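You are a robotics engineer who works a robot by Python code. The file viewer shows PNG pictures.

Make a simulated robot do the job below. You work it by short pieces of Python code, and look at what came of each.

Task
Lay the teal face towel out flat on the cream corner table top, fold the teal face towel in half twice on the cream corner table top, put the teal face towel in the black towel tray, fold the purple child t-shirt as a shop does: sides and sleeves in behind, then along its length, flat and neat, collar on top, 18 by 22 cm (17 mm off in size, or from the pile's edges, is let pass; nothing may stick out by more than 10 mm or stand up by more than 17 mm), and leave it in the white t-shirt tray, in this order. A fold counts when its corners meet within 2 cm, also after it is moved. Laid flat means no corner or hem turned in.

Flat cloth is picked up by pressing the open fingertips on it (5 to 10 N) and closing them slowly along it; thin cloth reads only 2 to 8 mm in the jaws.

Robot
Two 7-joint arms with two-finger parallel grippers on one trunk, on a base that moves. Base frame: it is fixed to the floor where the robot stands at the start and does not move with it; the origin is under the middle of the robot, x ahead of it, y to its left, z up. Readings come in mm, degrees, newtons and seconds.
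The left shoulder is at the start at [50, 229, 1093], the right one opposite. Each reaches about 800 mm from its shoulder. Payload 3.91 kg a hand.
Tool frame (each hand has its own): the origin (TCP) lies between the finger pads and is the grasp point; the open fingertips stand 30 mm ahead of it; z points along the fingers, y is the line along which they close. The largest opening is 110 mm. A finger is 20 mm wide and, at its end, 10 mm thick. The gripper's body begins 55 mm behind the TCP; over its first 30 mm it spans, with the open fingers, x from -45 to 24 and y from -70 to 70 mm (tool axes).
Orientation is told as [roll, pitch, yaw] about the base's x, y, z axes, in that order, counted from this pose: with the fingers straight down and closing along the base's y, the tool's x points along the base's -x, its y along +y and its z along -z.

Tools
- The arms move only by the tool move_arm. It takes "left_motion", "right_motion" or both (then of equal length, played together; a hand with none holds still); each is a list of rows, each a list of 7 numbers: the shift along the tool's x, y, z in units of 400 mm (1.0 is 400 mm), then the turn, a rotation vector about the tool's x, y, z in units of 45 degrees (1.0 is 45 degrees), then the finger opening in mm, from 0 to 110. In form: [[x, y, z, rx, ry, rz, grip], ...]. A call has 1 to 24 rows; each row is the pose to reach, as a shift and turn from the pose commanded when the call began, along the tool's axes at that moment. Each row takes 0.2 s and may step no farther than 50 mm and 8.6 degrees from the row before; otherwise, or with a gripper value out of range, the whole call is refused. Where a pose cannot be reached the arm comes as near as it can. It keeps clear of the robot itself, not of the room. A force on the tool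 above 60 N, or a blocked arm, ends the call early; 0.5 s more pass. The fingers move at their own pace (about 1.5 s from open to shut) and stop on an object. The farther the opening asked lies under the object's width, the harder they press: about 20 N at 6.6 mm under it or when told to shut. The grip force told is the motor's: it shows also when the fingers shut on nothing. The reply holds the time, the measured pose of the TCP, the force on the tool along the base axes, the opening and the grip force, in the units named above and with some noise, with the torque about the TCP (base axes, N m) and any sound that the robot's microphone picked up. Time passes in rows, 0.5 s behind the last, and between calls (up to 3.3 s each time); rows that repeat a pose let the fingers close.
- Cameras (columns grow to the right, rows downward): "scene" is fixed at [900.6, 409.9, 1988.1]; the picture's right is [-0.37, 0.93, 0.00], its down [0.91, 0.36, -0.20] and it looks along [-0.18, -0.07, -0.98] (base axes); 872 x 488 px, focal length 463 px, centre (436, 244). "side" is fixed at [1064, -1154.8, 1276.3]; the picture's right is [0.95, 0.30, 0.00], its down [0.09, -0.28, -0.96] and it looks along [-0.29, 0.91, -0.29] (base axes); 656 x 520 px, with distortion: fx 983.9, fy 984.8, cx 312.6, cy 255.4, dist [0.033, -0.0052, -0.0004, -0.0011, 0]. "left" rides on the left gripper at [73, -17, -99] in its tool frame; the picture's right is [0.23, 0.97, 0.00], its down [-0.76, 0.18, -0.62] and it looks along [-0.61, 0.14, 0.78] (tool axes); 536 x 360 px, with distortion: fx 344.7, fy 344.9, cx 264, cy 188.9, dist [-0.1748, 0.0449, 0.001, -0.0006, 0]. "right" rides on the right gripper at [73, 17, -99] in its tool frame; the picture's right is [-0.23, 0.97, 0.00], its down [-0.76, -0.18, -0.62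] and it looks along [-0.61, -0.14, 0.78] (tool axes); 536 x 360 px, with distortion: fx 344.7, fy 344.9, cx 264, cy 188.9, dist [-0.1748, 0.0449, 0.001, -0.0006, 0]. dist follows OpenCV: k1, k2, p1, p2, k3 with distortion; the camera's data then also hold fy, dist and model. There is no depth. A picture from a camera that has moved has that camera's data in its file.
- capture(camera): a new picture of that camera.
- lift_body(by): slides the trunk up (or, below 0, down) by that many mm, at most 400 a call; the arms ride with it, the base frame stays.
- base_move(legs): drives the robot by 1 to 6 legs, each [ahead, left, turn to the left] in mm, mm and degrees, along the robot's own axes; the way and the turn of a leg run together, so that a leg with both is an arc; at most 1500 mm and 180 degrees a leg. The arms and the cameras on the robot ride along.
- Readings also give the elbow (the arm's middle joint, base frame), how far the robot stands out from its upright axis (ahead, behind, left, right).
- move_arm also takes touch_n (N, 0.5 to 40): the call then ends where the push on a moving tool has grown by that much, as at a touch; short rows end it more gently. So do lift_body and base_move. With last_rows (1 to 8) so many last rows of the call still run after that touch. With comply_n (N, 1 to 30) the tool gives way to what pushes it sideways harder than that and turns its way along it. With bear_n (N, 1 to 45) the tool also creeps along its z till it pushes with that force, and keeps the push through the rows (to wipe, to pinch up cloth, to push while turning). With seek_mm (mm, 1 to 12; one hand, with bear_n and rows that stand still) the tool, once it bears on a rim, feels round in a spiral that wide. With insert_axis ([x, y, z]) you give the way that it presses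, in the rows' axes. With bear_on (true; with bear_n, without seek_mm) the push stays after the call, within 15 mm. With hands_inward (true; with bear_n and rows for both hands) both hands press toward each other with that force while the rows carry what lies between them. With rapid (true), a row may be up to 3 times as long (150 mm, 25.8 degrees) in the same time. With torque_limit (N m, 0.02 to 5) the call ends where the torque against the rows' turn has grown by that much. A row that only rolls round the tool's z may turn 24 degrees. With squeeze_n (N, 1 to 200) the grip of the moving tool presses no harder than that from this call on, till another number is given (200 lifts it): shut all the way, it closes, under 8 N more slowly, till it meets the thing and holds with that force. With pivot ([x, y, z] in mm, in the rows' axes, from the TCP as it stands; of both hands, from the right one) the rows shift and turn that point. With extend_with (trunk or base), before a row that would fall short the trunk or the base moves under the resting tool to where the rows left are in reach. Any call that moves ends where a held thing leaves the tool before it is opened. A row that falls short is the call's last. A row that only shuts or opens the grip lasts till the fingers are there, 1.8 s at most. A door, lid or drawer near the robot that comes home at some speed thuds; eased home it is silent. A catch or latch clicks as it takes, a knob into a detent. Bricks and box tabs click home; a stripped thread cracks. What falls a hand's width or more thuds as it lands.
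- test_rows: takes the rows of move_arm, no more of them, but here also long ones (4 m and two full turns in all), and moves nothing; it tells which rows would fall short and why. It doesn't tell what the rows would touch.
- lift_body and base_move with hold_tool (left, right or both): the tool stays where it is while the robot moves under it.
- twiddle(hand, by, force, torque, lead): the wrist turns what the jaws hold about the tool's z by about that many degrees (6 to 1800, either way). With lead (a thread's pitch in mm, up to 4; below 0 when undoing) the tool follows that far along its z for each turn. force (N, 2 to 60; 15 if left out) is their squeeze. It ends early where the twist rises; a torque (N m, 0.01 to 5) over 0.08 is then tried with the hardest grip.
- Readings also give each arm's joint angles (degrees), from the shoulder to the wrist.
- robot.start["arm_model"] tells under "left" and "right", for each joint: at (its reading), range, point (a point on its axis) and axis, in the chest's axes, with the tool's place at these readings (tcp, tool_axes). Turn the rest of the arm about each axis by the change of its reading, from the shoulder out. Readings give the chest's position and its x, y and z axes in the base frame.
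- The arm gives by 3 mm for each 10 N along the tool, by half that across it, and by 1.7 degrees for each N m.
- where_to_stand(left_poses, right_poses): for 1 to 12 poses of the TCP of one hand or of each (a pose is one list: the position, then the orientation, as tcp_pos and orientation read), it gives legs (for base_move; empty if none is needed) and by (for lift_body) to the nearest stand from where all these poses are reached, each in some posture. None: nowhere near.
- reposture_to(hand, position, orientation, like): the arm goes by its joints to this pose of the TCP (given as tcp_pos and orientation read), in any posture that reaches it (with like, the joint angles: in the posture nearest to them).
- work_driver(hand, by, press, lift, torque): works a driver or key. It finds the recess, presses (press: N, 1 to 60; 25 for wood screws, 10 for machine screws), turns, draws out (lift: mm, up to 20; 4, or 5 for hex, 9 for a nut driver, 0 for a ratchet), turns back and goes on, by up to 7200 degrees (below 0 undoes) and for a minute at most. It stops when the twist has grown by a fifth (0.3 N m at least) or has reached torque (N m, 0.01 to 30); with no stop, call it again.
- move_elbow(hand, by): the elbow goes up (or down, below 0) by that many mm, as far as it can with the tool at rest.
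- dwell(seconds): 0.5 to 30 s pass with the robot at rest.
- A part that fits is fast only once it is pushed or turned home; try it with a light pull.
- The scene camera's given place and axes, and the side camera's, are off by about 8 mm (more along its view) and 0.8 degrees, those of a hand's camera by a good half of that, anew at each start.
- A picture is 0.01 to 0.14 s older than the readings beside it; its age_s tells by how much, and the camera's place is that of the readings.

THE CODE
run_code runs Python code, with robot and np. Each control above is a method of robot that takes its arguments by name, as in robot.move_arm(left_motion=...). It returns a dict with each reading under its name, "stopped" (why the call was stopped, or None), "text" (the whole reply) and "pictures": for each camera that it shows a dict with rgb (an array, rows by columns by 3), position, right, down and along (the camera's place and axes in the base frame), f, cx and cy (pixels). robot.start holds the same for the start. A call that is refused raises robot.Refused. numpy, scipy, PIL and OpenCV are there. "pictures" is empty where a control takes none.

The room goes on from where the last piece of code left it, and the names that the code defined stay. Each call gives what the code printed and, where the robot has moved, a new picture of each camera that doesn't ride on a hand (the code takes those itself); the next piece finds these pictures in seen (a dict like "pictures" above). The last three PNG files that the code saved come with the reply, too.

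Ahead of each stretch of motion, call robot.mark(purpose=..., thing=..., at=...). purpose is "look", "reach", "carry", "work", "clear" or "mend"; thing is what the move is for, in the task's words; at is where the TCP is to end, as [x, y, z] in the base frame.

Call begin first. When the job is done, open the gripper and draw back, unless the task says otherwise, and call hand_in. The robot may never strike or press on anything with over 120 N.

Request:
begin()

```text
The code runs in /workdir/runs/start0.
clock: 0.0
left_tcp_pos: [446.0, 350.7, 1014.0]
left_orientation: [0.1, 0.3, 0.3]
left_force: [0.0, 0.0, 0.0]
left_moment: [0.0, 0.0, 0.0]
left_grip_width: 110.0
left_grasp_force: 0.0
left_joint angles: [118.8, 63.6, -107.1, 98.2, 103.7, -97.4, 33.8]
left_elbow: [188.9, 498.0, 1162.9]
right_tcp_pos: [413.6, -31.1, 1037.0]
right_orientation: [0.1, 0.1, 0.4]
right_force: [0.0, 0.0, 0.0]
right_moment: [0.0, 0.0, 0.0]
right_grip_width: 110.0
right_grasp_force: 0.0
right_joint angles: [107.7, 20.3, -87.0, 96.8, -72.2, 96.9, -102.4]
right_elbow: [333.0, -318.0, 1185.1]
trunk travel left (down, up): [-313.0, 190.0]
robot x, y, heading: [3.9, -1.5, -0.1]
stands out: [490.0, 300.0, 560.0, 370.0]
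chest position: [0.3, -0.0, 1093.0]
chest axes: [[1.0, 0.0, 0.0], [0.0, 1.0, 0.0], [0.0, 0.0, 1.0]]
at 0 s; pictures: scene, side
```

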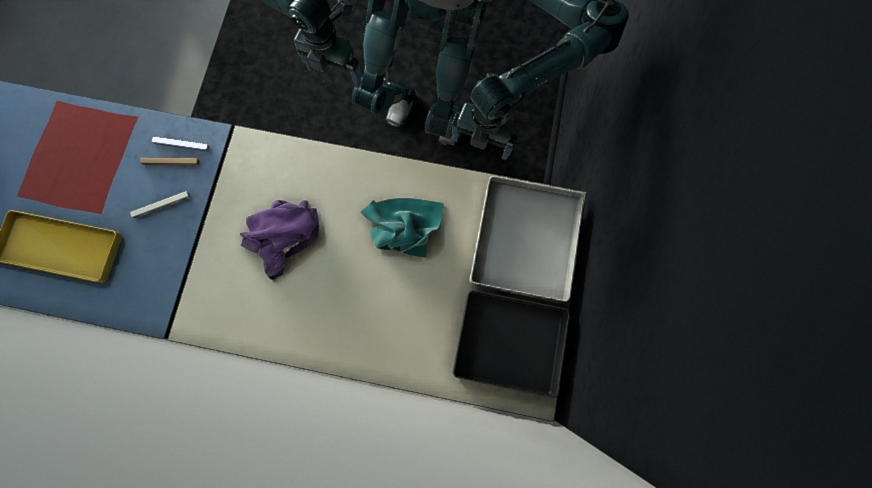

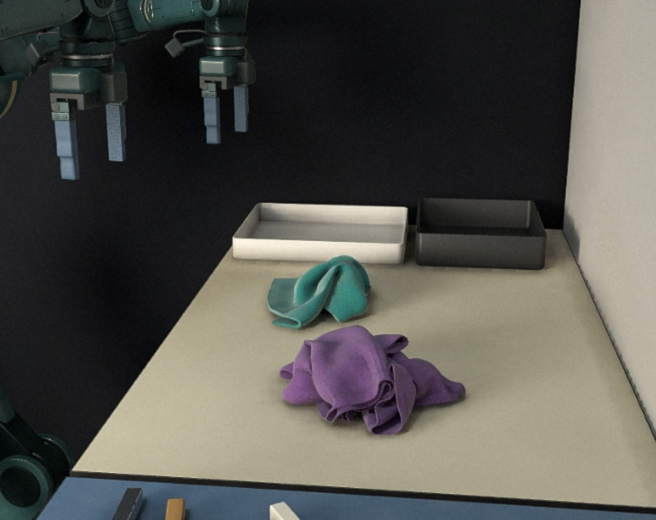

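```python
import os, json
from PIL import Image
print(robot.start.keys())
for k,v in robot.start['pictures'].items():
    print(k,{a:(b if a!='rgb' else b.shape) for a,b in v.items()})
print(robot.start['arm_model'])
print(os.listdir('.'))
print([m for m in dir(robot) if not m.startswith('_')])
P=robot.start['pictures']
im=Image.fromarray(P['scene']['rgb']); im.crop((150,100,620,440)).resize((1410,1020),Image.LANCZOS).save('a.png')
im=Image.fromarray(P['side']['rgb']); im.resize((1312,1040),Image.LANCZOS).save('b.png')
```

```text
dict_keys(['stopped', 'text', 'clock', 'left_tcp_pos', 'left_orientation', 'left_force', 'left_moment', 'left_grip_width', 'left_grasp_force', 'left_joint angles', 'left_elbow', 'right_tcp_pos', 'right_orientation', 'right_force', 'right_moment', 'right_grip_width', 'right_grasp_force', 'right_joint angles', 'right_elbow', 'trunk travel left (down, up)', 'robot x, y, heading', 'stands out', 'chest position', 'chest axes', 'pictures', 'arm_model'])
scene {'position': array([ 900.6,  409.9, 1988.1]), 'right': array([-0.3654,  0.9309,  0.    ]), 'down': array([ 0.9126,  0.3582, -0.1973]), 'along': array([-0.1837, -0.0721, -0.9803]), 'f': 463.0, 'cx': 436.0, 'cy': 244.0, 'age_s': 0.083, 'rgb': (488, 872, 3)}
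right {'position': array([ 339.2,  -13.8, 1135.1]), 'right': array([0.222 , 0.9751, 0.001 ]), 'down': array([ 0.7637, -0.1745,  0.6215]), 'along': array([ 0.6062, -0.1372, -0.7834]), 'f': 344.7, 'cx': 264.0, 'cy': 188.9, 'fy': 344.9, 'dist': array([-0.1748,  0.0449,  0.001 , -0.0006,  0.    ]), 'model': 'radial', 'age_s': 0.083, 'rgb': (360, 536, 3)}
left {'position': array([ 373.3,  334.1, 1112.3]), 'right': array([-0.2317,  0.9728,  0.0026]), 'down': array([0.7645, 0.1804, 0.6189]), 'along': array([ 0.6016,  0.1455, -0.7855]), 'f': 344.7, 'cx': 264.0, 'cy': 188.9, 'fy': 344.9, 'dist': array([-0.1748,  0.0449,  0.001 , -0.0006,  0.    ]), 'model': 'radial', 'age_s': 0.091, 'rgb': (360, 536, 3)}
side {'position': array([ 1064. , -1154.8,  1276.3]), 'right': array([0.9529, 0.3032, 0.    ]), 'down': array([ 0.0892, -0.2803, -0.9558]), 'along': array([-0.2898,  0.9108, -0.2941]), 'f': 983.9, 'cx': 312.6, 'cy': 255.4, 'fy': 984.8, 'dist': array([ 0.033 , -0.0052, -0.0004, -0.0011,  0.    ]), 'model': 'radial', 'age_s': 0.106, 'rgb': (520, 656, 3)}
{'left': {'at': [118.84, 63.62, -107.14, 98.18, 103.74, -97.36, 33.83], 'range': [[-66.0, 170.0], [-23.0, 147.0], [-147.0, 147.0], [2.0, 144.0], [-164.0, 164.0], [-115.0, 115.0], [-172.0, 172.0]], 'point': [[50.0, 164.6, 0.0], [50.0, 229.0, 0.0], [86.2, 312.3, 19.9], [188.5, 498.2, 69.5], [278.2, 462.2, 86.0], [447.0, 350.5, 111.0], [446.7, 350.5, 56.0]], 'axis': [[0.0, -1.0, 0.0], [-0.4823, 0.0, 0.876], [-0.3892, -0.8959, -0.2143], [0.2296, 0.131, -0.9644], [-0.8277, 0.5477, -0.1227], [-0.552, -0.8338, 0.0016], [0.0054, -0.0016, 1.0]], 'slides': [False, False, False, False, False, False, False], 'tcp': [446.0, 350.8, -79.0], 'tool_axes': [[-1.0, -0.0056, 0.0054], [-0.0056, 1.0, 0.0017], [-0.0054, 0.0016, -1.0]]}, 'right': {'at': [107.73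, 20.33, -87.0, 96.77, -72.19, 96.86, -102.39], 'range': [[-66.0, 170.0], [-23.0, 147.0], [-147.0, 147.0], [2.0, 144.0], [-164.0, 164.0], [-115.0, 115.0], [-172.0, 172.0]], 'point': [[50.0, -164.6, 0.0], [50.0, -229.0, 0.0], [133.1, -261.3, 26.6], [333.2, -318.0, 91.6], [371.5, -229.5, 109.3], [413.8, -31.4, 133.9], [413.7, -31.3, 78.9]], 'axis': [[0.0, -1.0, 0.0], [0.3046, 0.0, -0.9525], [0.8931, -0.3475, 0.2856], [-0.3214, -0.049, 0.9457], [0.2071, 0.9709, 0.1207], [-0.978, 0.2084, 0.0019], [-0.0016, 0.0016, -1.0]], 'slides': [False, False, False, False, False, False, False], 'tcp': [413.5, -31.1, -56.1], 'tool_axes': [[-1.0, -0.0064, 0.0015], [-0.0064, 1.0, 0.0016], [-0.0016, 0.0016, -1.0]]}}
['now.json', '.link', '.new', '.mark', '.shown', 'printed.txt', 'pics']
['Refused', 'start']
at 0 s; pictures: a.png, b.png
```

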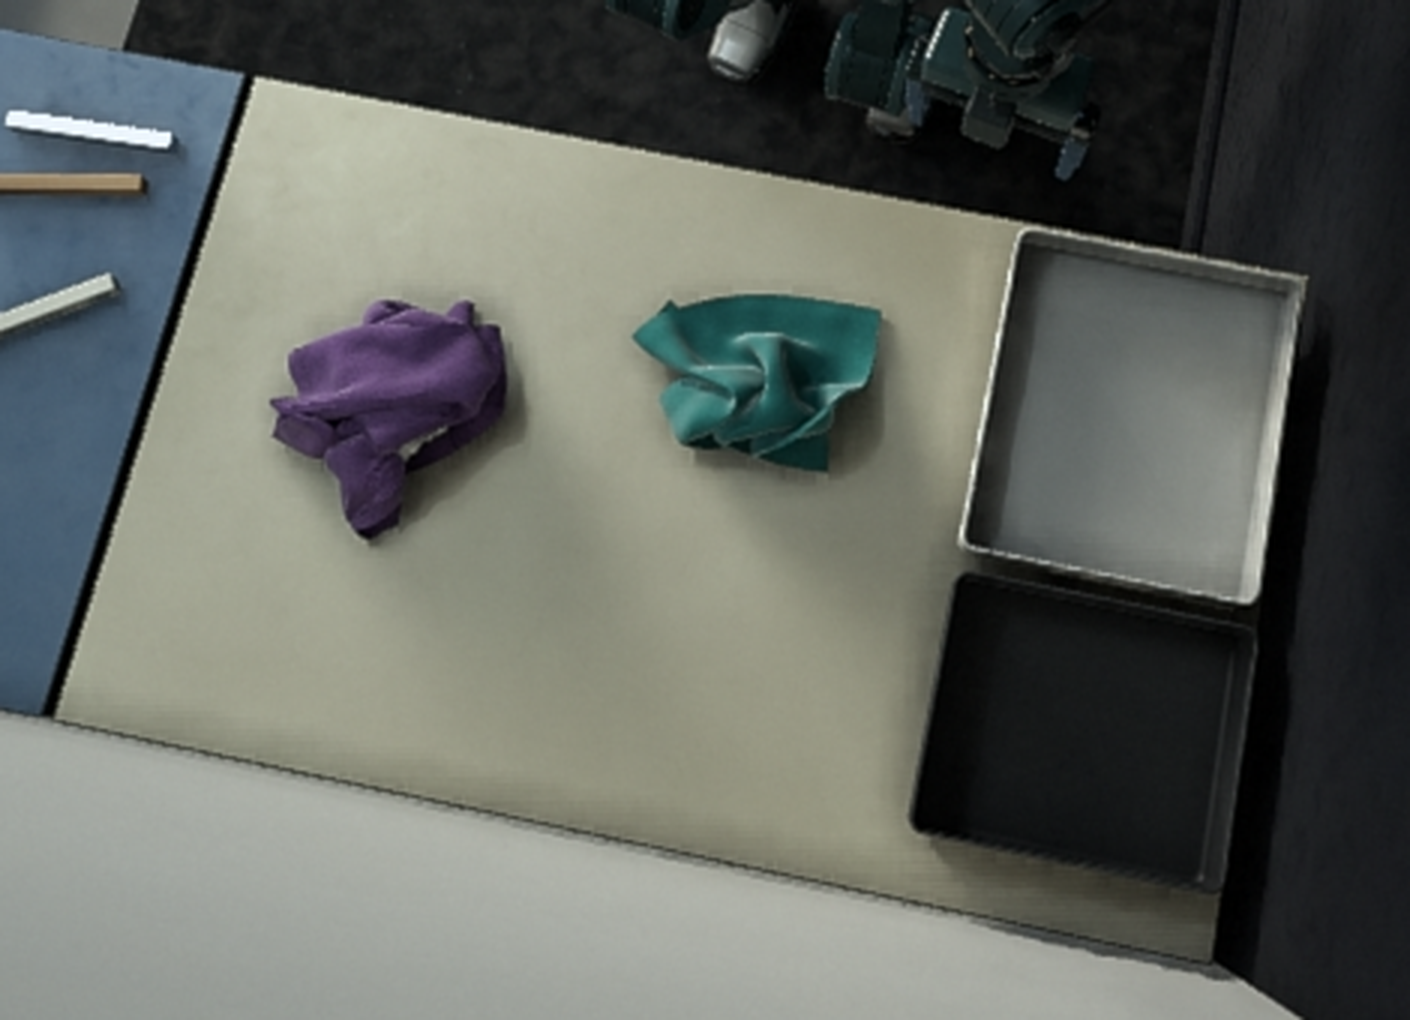

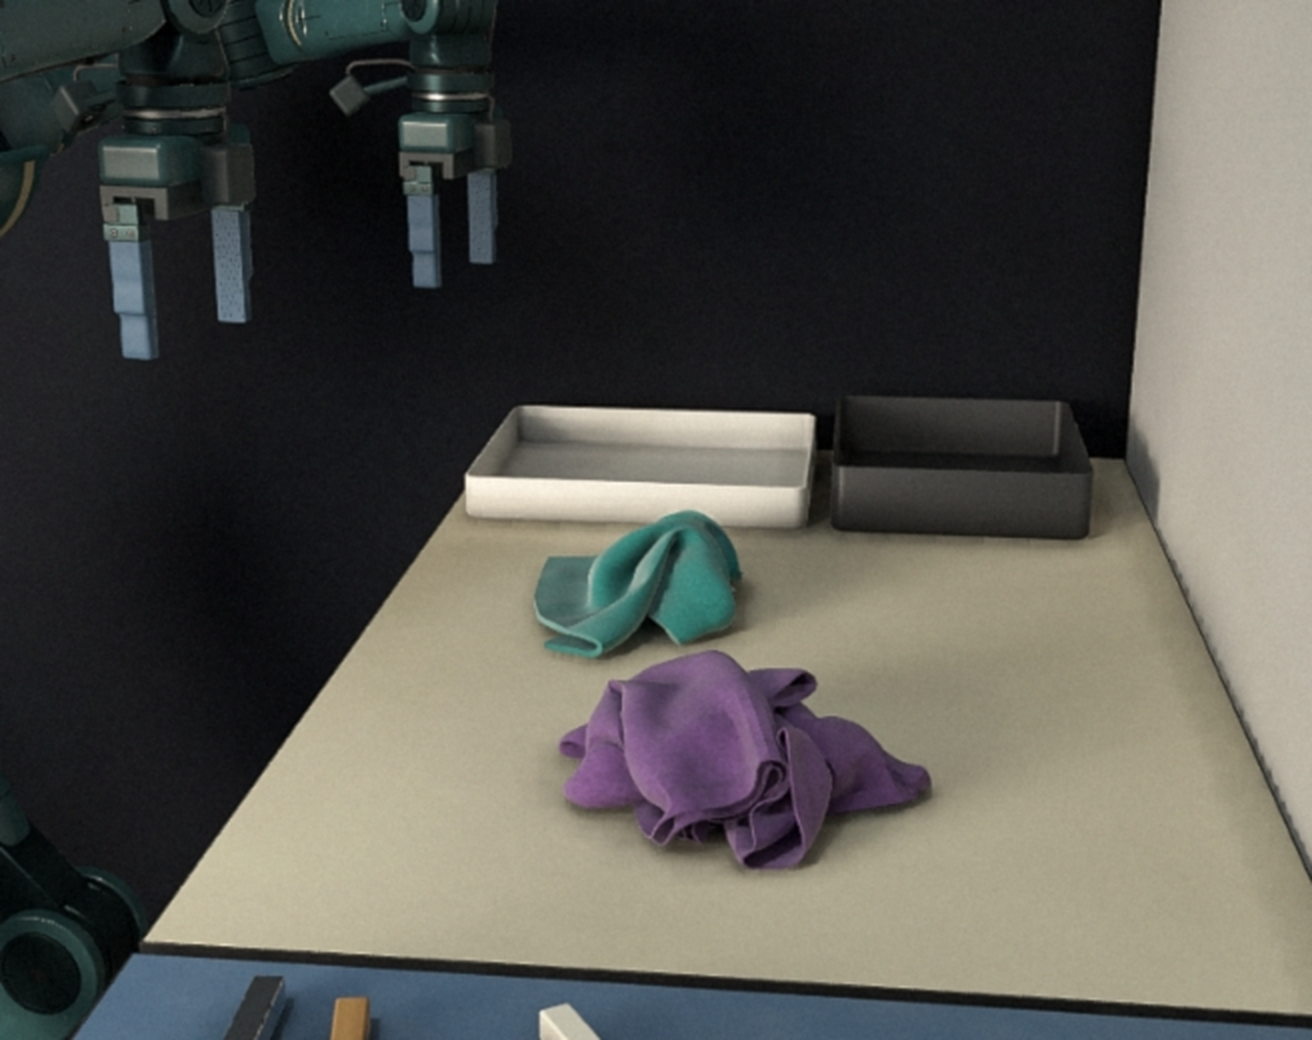

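```python
import cv2
from scipy.spatial.transform import Rotation as Rot
np.set_printoptions(precision=1,suppress=True,linewidth=150)
def Kof(c):
    return np.array([[c['f'],0,c['cx']],[0,c.get('fy',c['f']),c['cy']],[0,0,1.]])
def Rof(c): return np.array([c['right'],c['down'],c['along']],float)
def ray(c,u,v):
    d=c.get('dist',None)
    p=cv2.undistortPoints(np.array([[[u,v]]],float),Kof(c),None if d is None else np.array(d,float))[0,0]
    r=Rof(c).T@np.array([p[0],p[1],1.]); return np.array(c['position'],float), r/np.linalg.norm(r)
def onz(c,u,v,z):
    o,r=ray(c,u,v); return o+r*(z-o[2])/r[2]
def proj(c,X):
    X=np.atleast_2d(np.array(X,float)); q=(X-c['position'])@Rof(c).T
    d=c.get('dist',None)
    uv,_=cv2.projectPoints(q.reshape(-1,1,3),np.zeros(3),np.zeros(3),Kof(c),np.zeros(5) if d is None else np.array(d,float))
    return uv.reshape(-1,2)
def tri(*obs):
    A=np.zeros((3,3));b=np.zeros(3);rs=[]
    for c,u,v in obs:
        o,r=ray(c,u,v);M=np.eye(3)-np.outer(r,r);A+=M;b+=M@o;rs.append((o,M))
    X=np.linalg.solve(A,b); return X,[round(float(np.linalg.norm(M@(X-o))),1) for o,M in rs]
sc,sd=P['scene'],P['side']
def S(u,v): return (sc,150+u/3,100+v/3)
def D(u,v): return (sd,u/2,v/2)
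print('near-right corner',tri(S(255,77),D(142,941)))
print('far-left',tri(S(1213,961),D(1127,459)))
print('towel corner',tri(S(881,310),D(548,557)))
print('white rim nr',tri(S(1020,230),D(467,477)))
print('white rim fr',tri(S(960,545),D(808,487)))
print('white rim nl',tri(S(1305,277),D(515,406)))
print('white rim fl',tri(S(1256,603),D(815,413)))
print('black rim nr',tri(S(958,575),D(833,466)))
print('black rim fr',tri(S(910,828),D(1091,474)))
Image.fromarray(np.hstack([P['left']['rgb'],P['right']['rgb']])).resize((1608,540),Image.LANCZOS).save('a.png')
```

```text
near-right corner (array([ 549.5, -348.8,  752.7]), [8.1, 8.1])
far-left (array([975.7, 761.1, 759.2]), [6.9, 6.9])
towel corner (array([546.2, 294.8, 760.1]), [10.1, 10.1])
white rim nr (array([438.4, 387.3, 792.9]), [10.9, 10.9])
white rim fr (array([729.9, 438.9, 797.8]), [8.0, 8.0])
white rim nl (array([386.7, 641.8, 792.6]), [10.5, 10.5])
white rim fl (array([682.3, 691.3, 798.1]), [9.7, 9.7])
black rim nr (array([753.3, 445.3, 816.5]), [11.5, 11.5])
black rim fr (array([962.9, 482.3, 819.1]), [8.5, 8.5])
at 0 s; pictures: a.png
```

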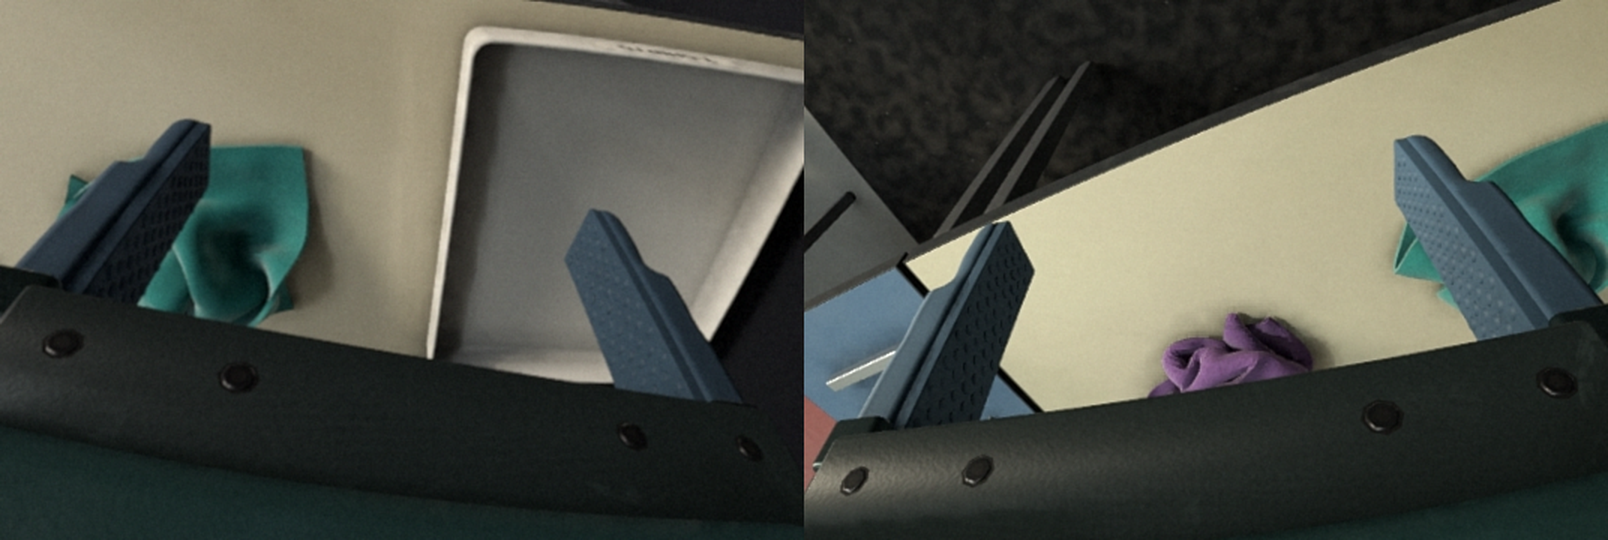

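```python
def crop(c,box,s,name=None,gamma=1.0):
    a=c['rgb'] if isinstance(c,dict) else c
    if gamma!=1: a=(255*(a/255.)**gamma).astype(np.uint8)
    im=Image.fromarray(a).crop(box); im=im.resize((int(im.width*s),int(im.height*s)),Image.BICUBIC)
    if name: im.save(name)
    return im
crop(sc,(240,0,660,200),3.5,'a.png',0.5)
crop(sd,(0,0,300,520),2,'b.png',0.5)
crop(sd,(250,240,390,340),9,'c.png',0.8)
print(open('now.json').read()[:600]); print(os.listdir('pics'))
```

```text
{"scene": "pics/001_scene", "side": "pics/001_side"}
['001_scene.png', '000_scene.png', '000_left.json', '000_left.png', '000_scene.json', '001_side.png', '001_side.json', '000_right.png', '000_side.json', '001_scene.json', '000_right.json', '000_side.png']
at 0 s; pictures: a.png, b.png, c.png
```

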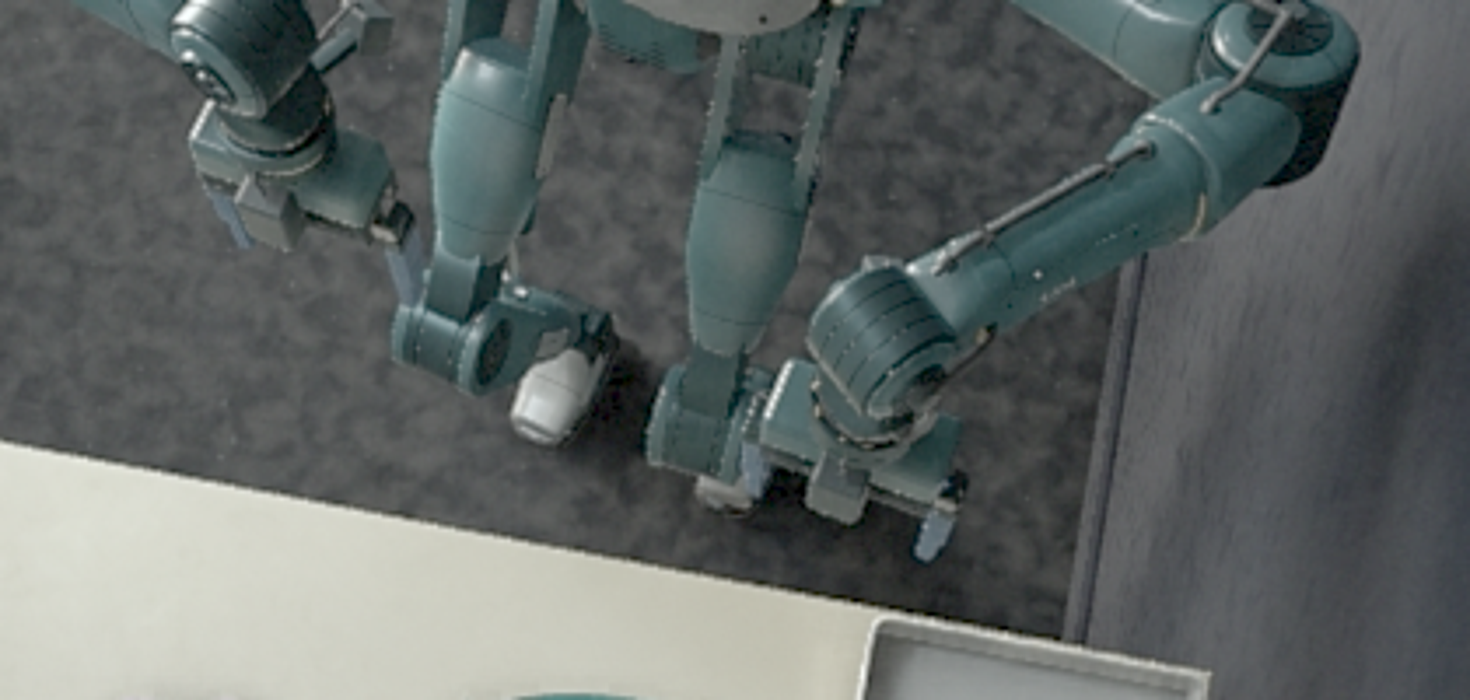

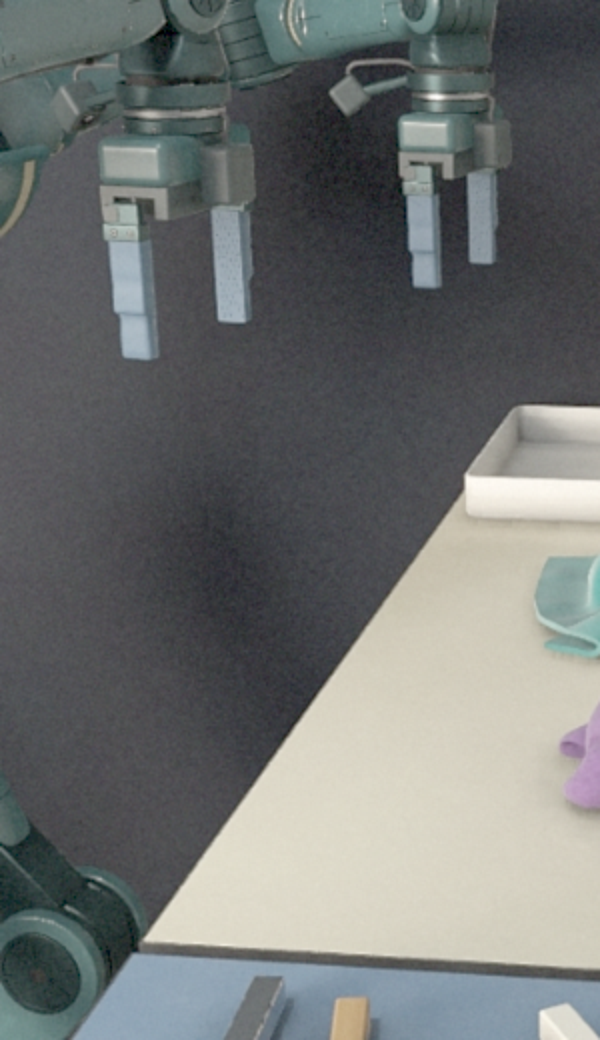

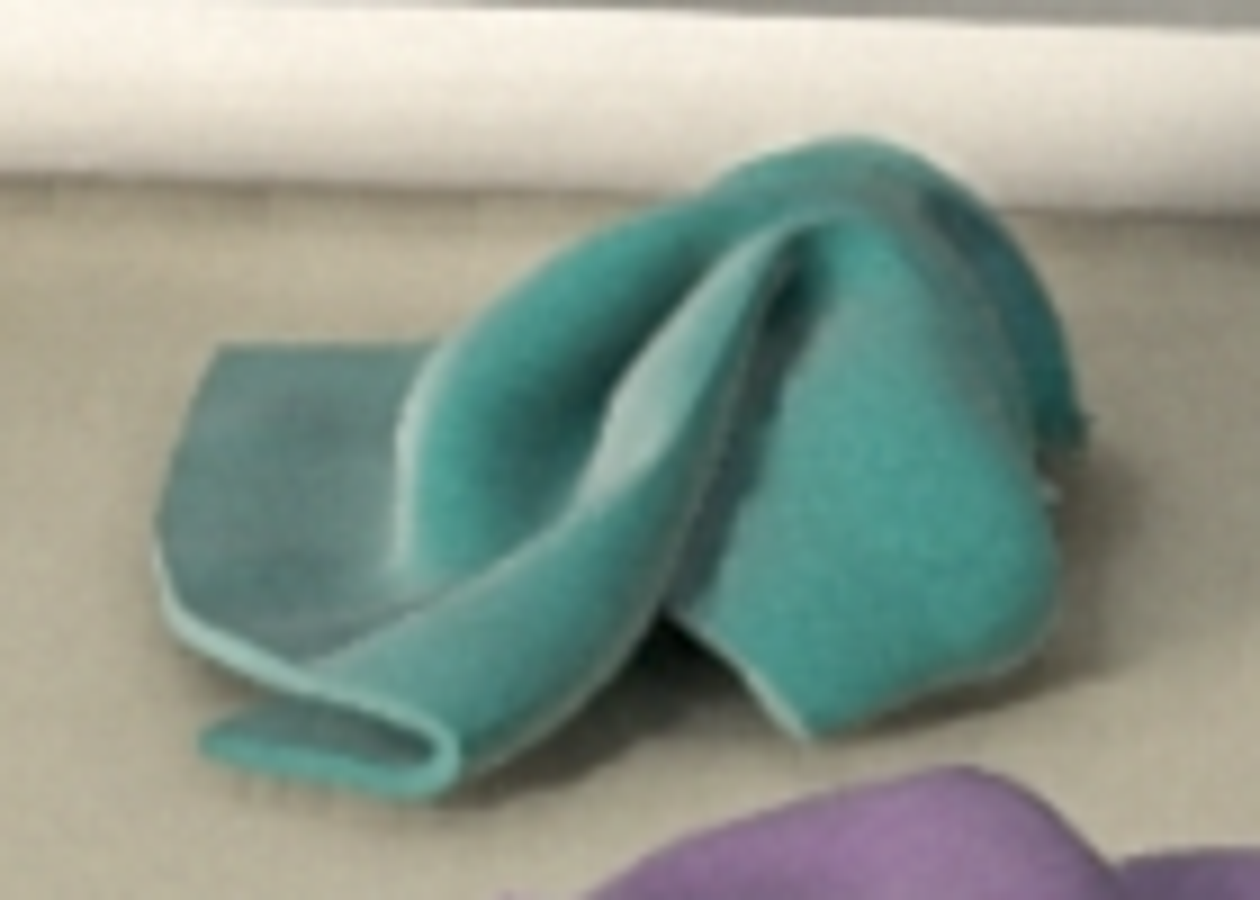

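```python
from PIL import ImageDraw
R0=np.diag([-1.,1,-1])
def rpy2R(o): return Rot.from_euler('xyz',o,degrees=True).as_matrix()@R0
def R2rpy(R): return Rot.from_matrix(R@R0.T).as_euler('xyz',degrees=True)
def pose(r,h): return np.array(r[h+'_tcp_pos'],float), rpy2R(r[h+'_orientation'])
def tips(r,h):
    p,R=pose(r,h); w=r[h+'_grip_width']/2
    return np.array([p+R@np.array([x,s*(w+t),30]) for s in(-1,1) for t in (0,10) for x in (-10,10)])
def overlay(c,box,s,pts,name=None,gamma=1.0,col='red',lab=False):
    im=crop(c,box,s,None,gamma); d=ImageDraw.Draw(im)
    for i,(u,v) in enumerate(proj(c,pts)):
        x=(u+.5-box[0])*s;y=(v+.5-box[1])*s; d.ellipse((x-2,y-2,x+2,y+2),fill=col)
        if lab: d.text((x+4,y-4),str(i),fill=col)
    if name: im.save(name)
    return im
st=robot.start
T=np.vstack([tips(st,'right'),tips(st,'left')])
print(pose(st,'left')[1],st['arm_model']['left']['tool_axes'])
overlay(sd,(40,90,270,200),6,T,'a.png',0.7,lab=True)
overlay(sc,(280,30,530,170),6,T,'b.png',0.6,lab=True)
print('knee',tri((sc,366,97),(sd,20,485)))
```

```text
[[-1. -0. -0.]
 [-0.  1.  0.]
 [ 0.  0. -1.]] [[-1.0, -0.0056, 0.0054], [-0.0056, 1.0, 0.0017], [-0.0054, 0.0016, -1.0]]
knee (array([268.5, -90.9, 556. ]), [19.6, 19.6])
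at 0 s; pictures: a.png, b.png
```

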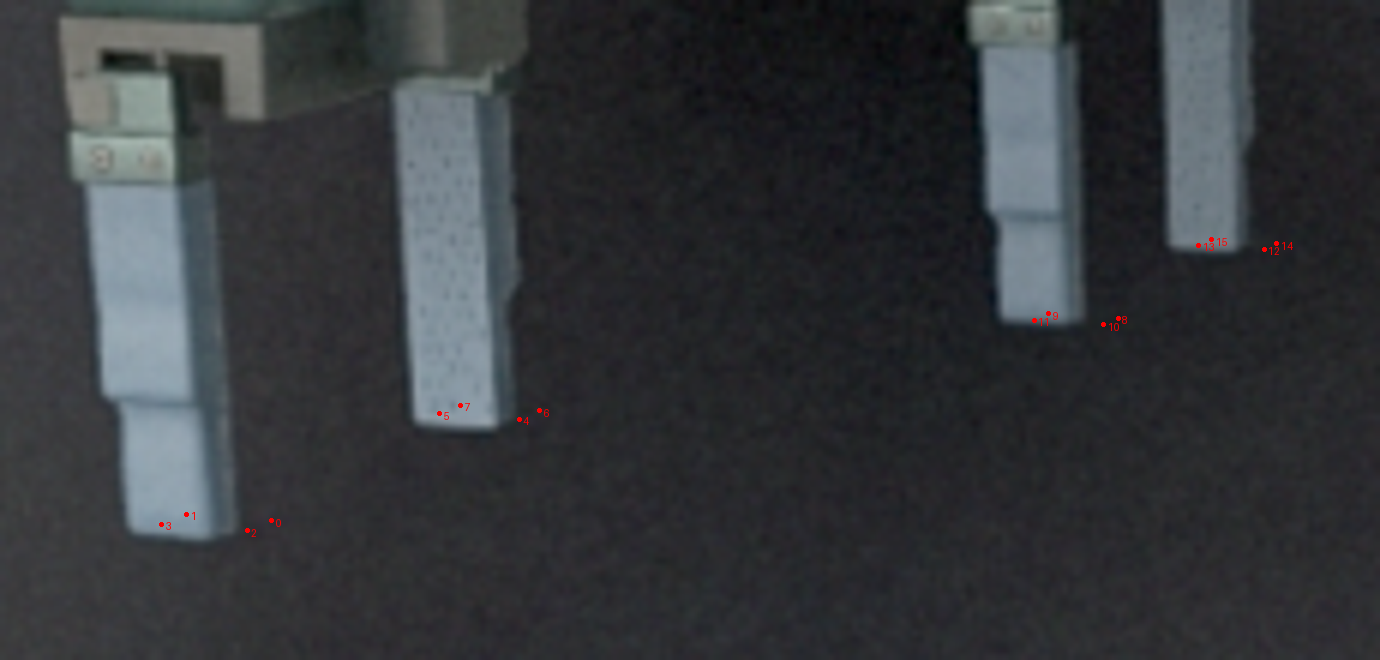

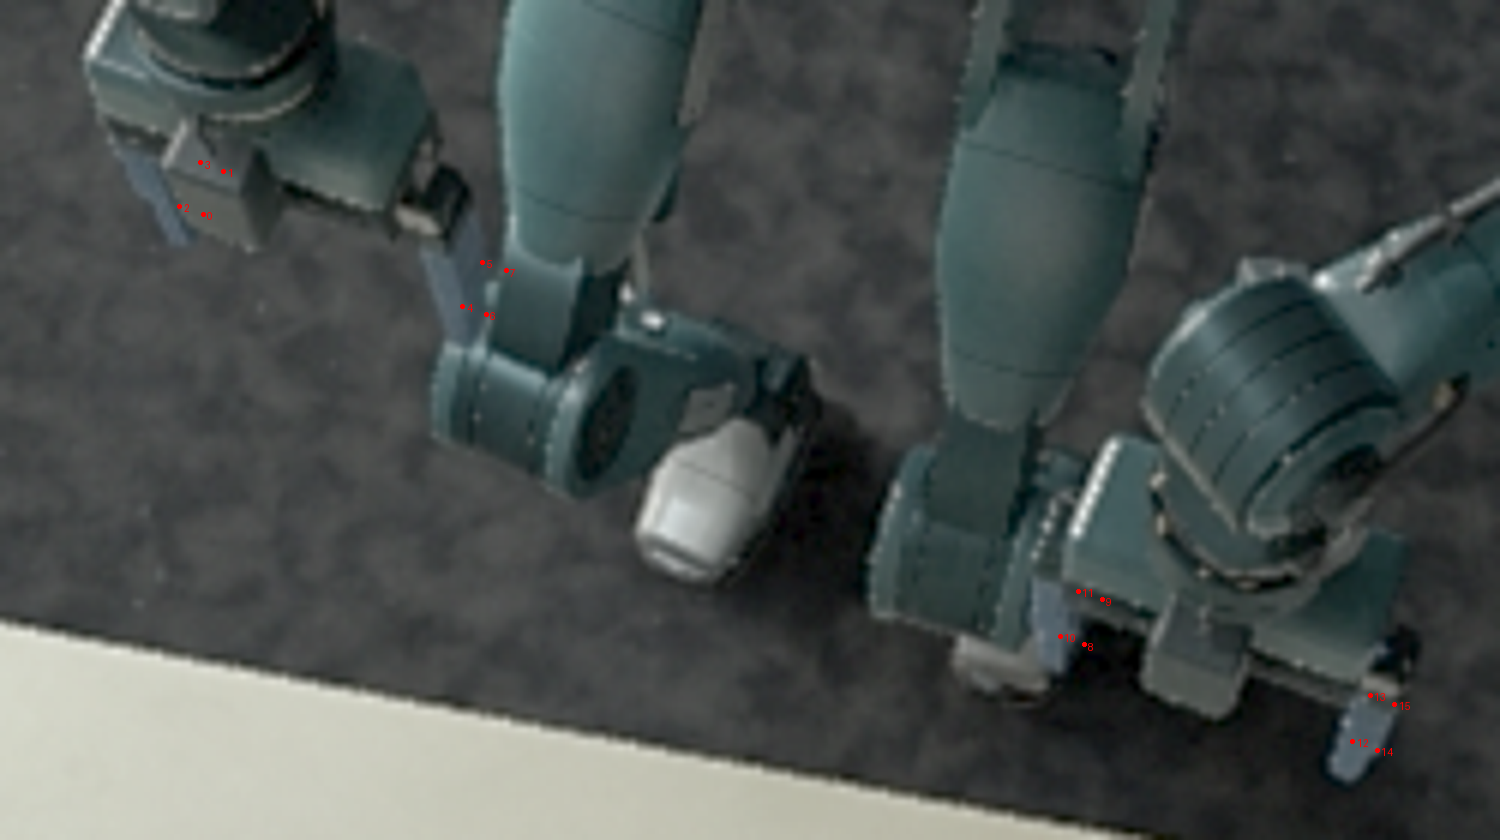

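```python
overlay(P['left'],(0,0,536,280),2.8,tips(st,'left'),'a.png',0.8,lab=True)
overlay(P['right'],(0,0,536,280),2.8,tips(st,'right'),'b.png',0.8,lab=True)
crop(sc,(340,160,600,430),5,'c.png',0.7)
```

```text
at 0 s; pictures: a.png, b.png, c.png
```

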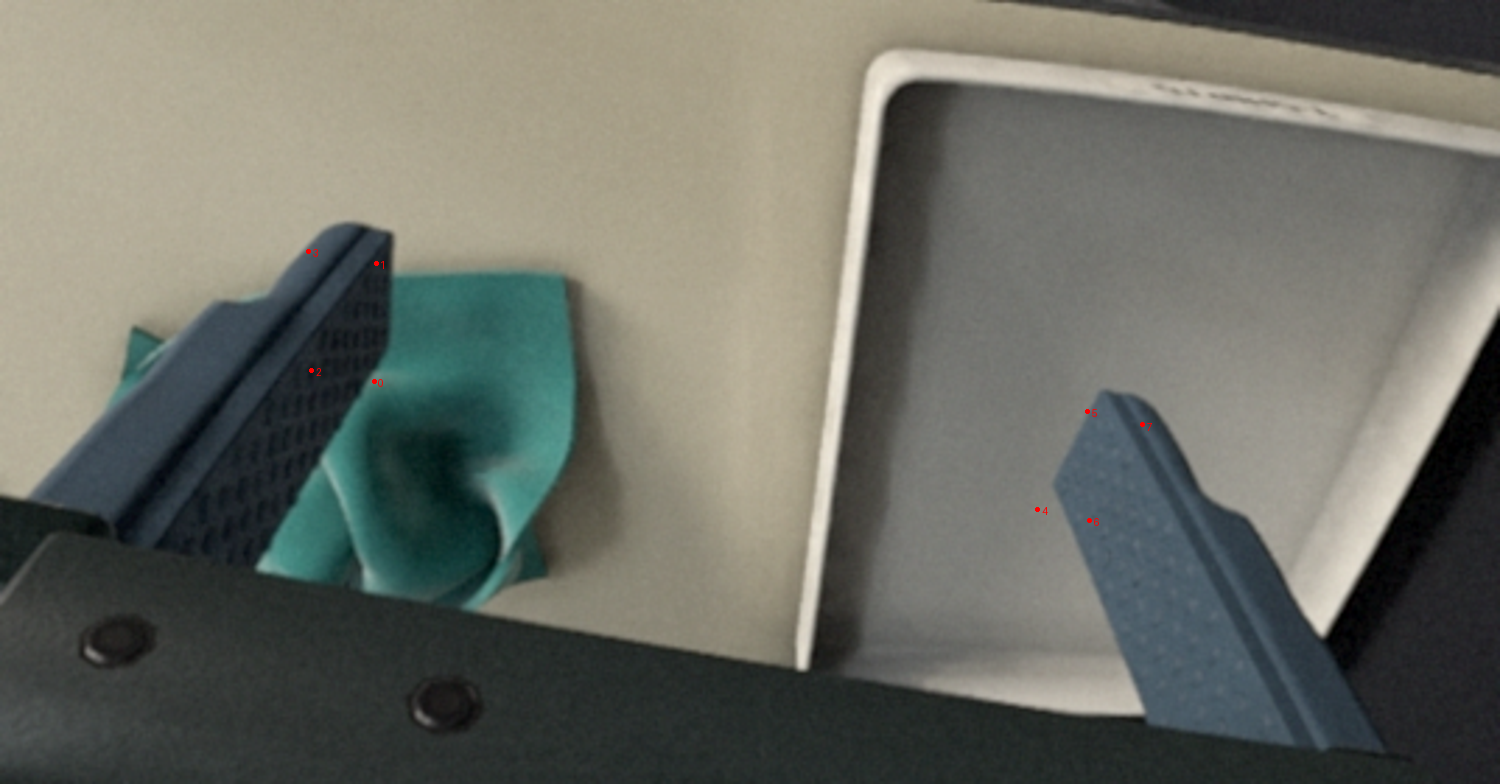

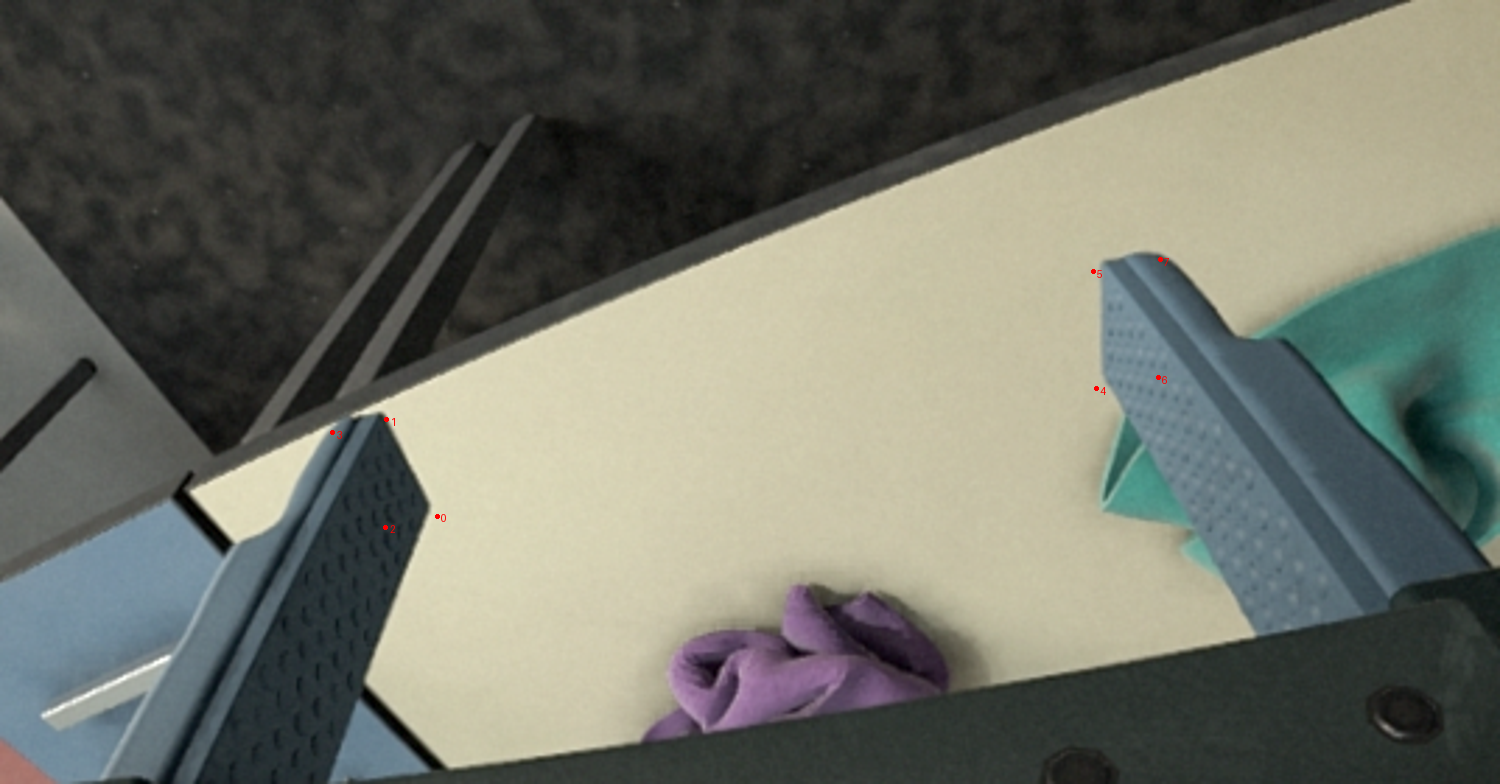

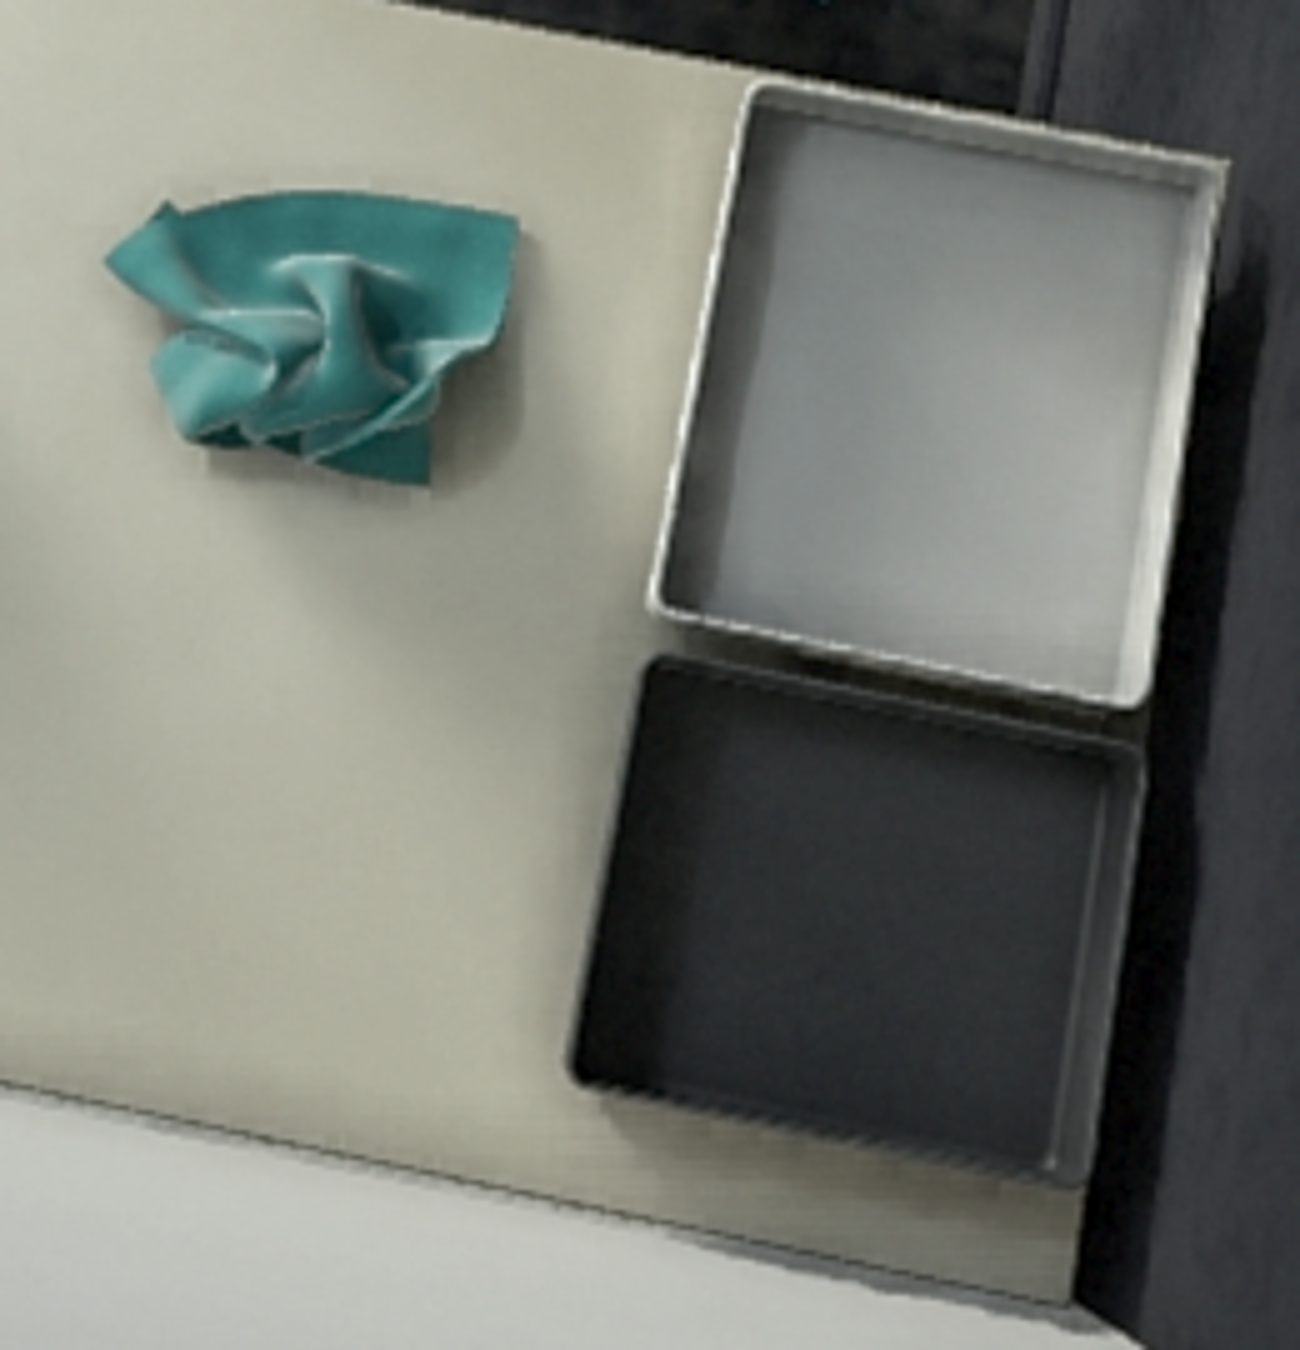

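```python
from scipy.optimize import least_squares
def px(box,s,x,y): return (box[0]+x/s-.5, box[1]+y/s-.5)
def adj(c,d,local=False):
    c=dict(c); R=Rof(c)
    Rn=Rot.from_rotvec(np.radians(d[3:6])).as_matrix()@R   # camera-frame turn
    c['position']=np.array(c['position'],float)+R.T@d[:3]
    c['right'],c['down'],c['along']=Rn
    return c
names=['scene','side','left','right']
TL,TR=tips(st,'left'),tips(st,'right')
# fixed-point obs: (cam, hand, 3d, uv, sigma px)
FO=[]
for i,xy in {3:(128,532),2:(211,540),5:(415,424),4:(497,430),11:(1002,321),10:(1070,325),13:(1169,247),12:(1234,251)}.items():
    FO.append(('side','R0' if i<8 else 'L0',T[i],px((40,90),6,*xy),0.8))
for i,xy in {2:(170,243),0:(193,245),12:(1327,774),14:(1353,784),10:(1040,668),8:(1064,675)}.items():
    FO.append(('scene','R0' if i<8 else 'L0',T[i],px((280,30),6,*xy),0.8))
for i,xy in {1:(393,234),0:(390,352),5:(1104,391),4:(1055,486)}.items(): FO.append(('left','L0',TL[i],px((0,0),2.8,*xy),1.5))
for i,xy in {1:(382,413),0:(431,508),5:(1102,262),4:(1104,378)}.items(): FO.append(('right','R0',TR[i],px((0,0),2.8,*xy),1.5))
s5=lambda x,y:('scene',px((340,160),5,x,y)); s3=lambda x,y:('scene',px((150,100),3,x,y))
d9=lambda x,y:('side',px((250,240),9,x,y)); d2=lambda x,y:('side',px((0,0),2,x,y))
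l_=lambda x,y:('left',px((0,0),2.8,x,y)); r_=lambda x,y:('right',px((0,0),2.8,x,y))
TIES=[[s5(518,216),d9(219,347),l_(566,275)],[s5(167,201),d9(200,742),l_(133,326)],[s5(430,486),l_(548,575)],
 [s5(104,262),d9(445,778),r_(1104,510)],[s3(372,541),d2(930,785)],[s3(470,301),r_(800,585)]]
# table obs: (cam,uv, u-index or None, v-index or None)
TAB=[(s3(255,77),0,0),(d2(142,941),0,0),(r_(188,490),0,0),(s5(1071,1302),1,1),(d2(1127,459),1,1),(s5(1230,160),0,1),(s3(55,717),1,0),
 (l_(1000,2),0,None),(l_(1499,75),0,None),(r_(700,257),0,None),(r_(1410,2),0,None),(s5(400,5),0,None),(d2(455,505),0,None),(d2(1311,1013),None,0),(r_(445,768),None,0)]
def unpack(x):
    cams={n:adj(P[n],x[6*i:6*i+6]) for i,n in enumerate(names)}
    off={'L0':x[24:27],'R0':x[27:30]}
    cams['left']['position']=cams['left']['position']+off['L0']; cams['right']['position']=cams['right']['position']+off['R0']
    return cams,off,x[30:36],x[36:].reshape(-1,3)
def res(x):
    cams,off,tb,X=unpack(x); r=[]
    for i,n in enumerate(names):
        k=1 if i<2 else .55
        r+=list(x[6*i:6*i+3]/(np.array([5,5,9])*k))+list(x[6*i+3:6*i+6]/(.55*k))
    r+=list(x[24:30]/2.)
    for n,h,p,uv,s in FO: r+=list((proj(cams[n],p+off[h])[0]-uv)/s)
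    for Xi,t in zip(X,TIES):
        for n,uv in t: r+=list((proj(cams[n],Xi)[0]-uv)/1.)
    a=np.radians(tb[0]); eu=np.array([np.cos(a),np.sin(a),0]); ev=np.array([-np.sin(a),np.cos(a),0])
    for (n,uv),iu,iv in TAB:
        p=onz(cams[n],*uv,tb[5]); s=4 if n=='side' else 2
        if iu is not None: r.append((p@eu-tb[1+iu])/s)
        if iv is not None: r.append((p@ev-tb[3+iv])/(s if n!='side' else 6))
    return np.array(r)
X0=[tri(*[(P[n],*uv) for n,uv in t])[0] for t in TIES]
x0=np.r_[np.zeros(30),[9.8,482,1090,-437,584,753],np.ravel(X0)]
o=least_squares(res,x0,loss='soft_l1'); cams,off,tb,X=unpack(o.x)
np.set_printoptions(precision=2)
print(o.x[:24].reshape(4,6),off,tb,X,sep='\n'); print(res(o.x))
CAL={n:o.x[6*i:6*i+6] for i,n in enumerate(names)}
```

```text
[[ 3.11 -2.02 -9.83 -0.43 -0.28  0.24]
 [ 1.85  1.45  6.74 -0.09 -0.15 -0.25]
 [-1.96  3.54  0.45  0.15  0.2   0.29]
 [-0.48  1.18  3.27 -0.11 -0.11 -0.07]]
{'L0': array([-0.63, -0.62,  0.68]), 'R0': array([ 0.82,  0.02, -0.79])}
[  10.28  472.94 1090.85 -437.9   584.06  756.94]
[[540.   300.18 762.93]
 [602.5  115.59 759.92]
 [699.4  311.22 759.77]
 [651.05  97.37 767.01]
 [909.4  -44.23 761.66]
 [672.62 -57.37 759.43]]
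[ 0.62 -0.4  -1.09 -0.78 -0.51  0.44  0.37  0.29  0.75 -0.17 -0.27 -0.46 -0.71  1.29  0.09  0.51  0.66  0.95 -0.17  0.43  0.66 -0.36 -0.37 -0.23
 -0.32 -0.31  0.34  0.41  0.01 -0.39  0.42  0.51  1.08  0.14 -0.98 -0.32 -1.38 -0.48  0.23  0.14  0.62  0.21 -0.05 -0.1   0.12 -0.15  0.08  0.01
  0.11  1.32  0.2  -0.33 -0.16 -0.57 -0.2  -0.19 -0.22  0.17  0.21 -0.08 -0.    0.44  0.15 -0.67 -0.34  0.34 -0.42 -0.24  0.23  0.78 -0.08 -0.64
  0.09  0.39  0.36 -0.05 -0.15  0.14 -0.09  0.16  0.66 -0.26 -0.1   0.28 -0.14  0.32  0.28  0.1  -0.15 -0.02 -0.1   0.14  0.37 -0.47 -0.33 -0.51
 -0.08  0.33 -0.15 -0.01  0.32  0.06 -0.14  0.09  0.57  0.18  0.28  0.25  0.21 -0.19  0.25  0.16  0.96 -0.14 -0.54 -0.11 -0.73  0.35  0.67 -0.11
 -1.4  -0.58  0.53  0.09  0.31 -0.57]
at 0 s; pictures: none, as the robot has not moved
```

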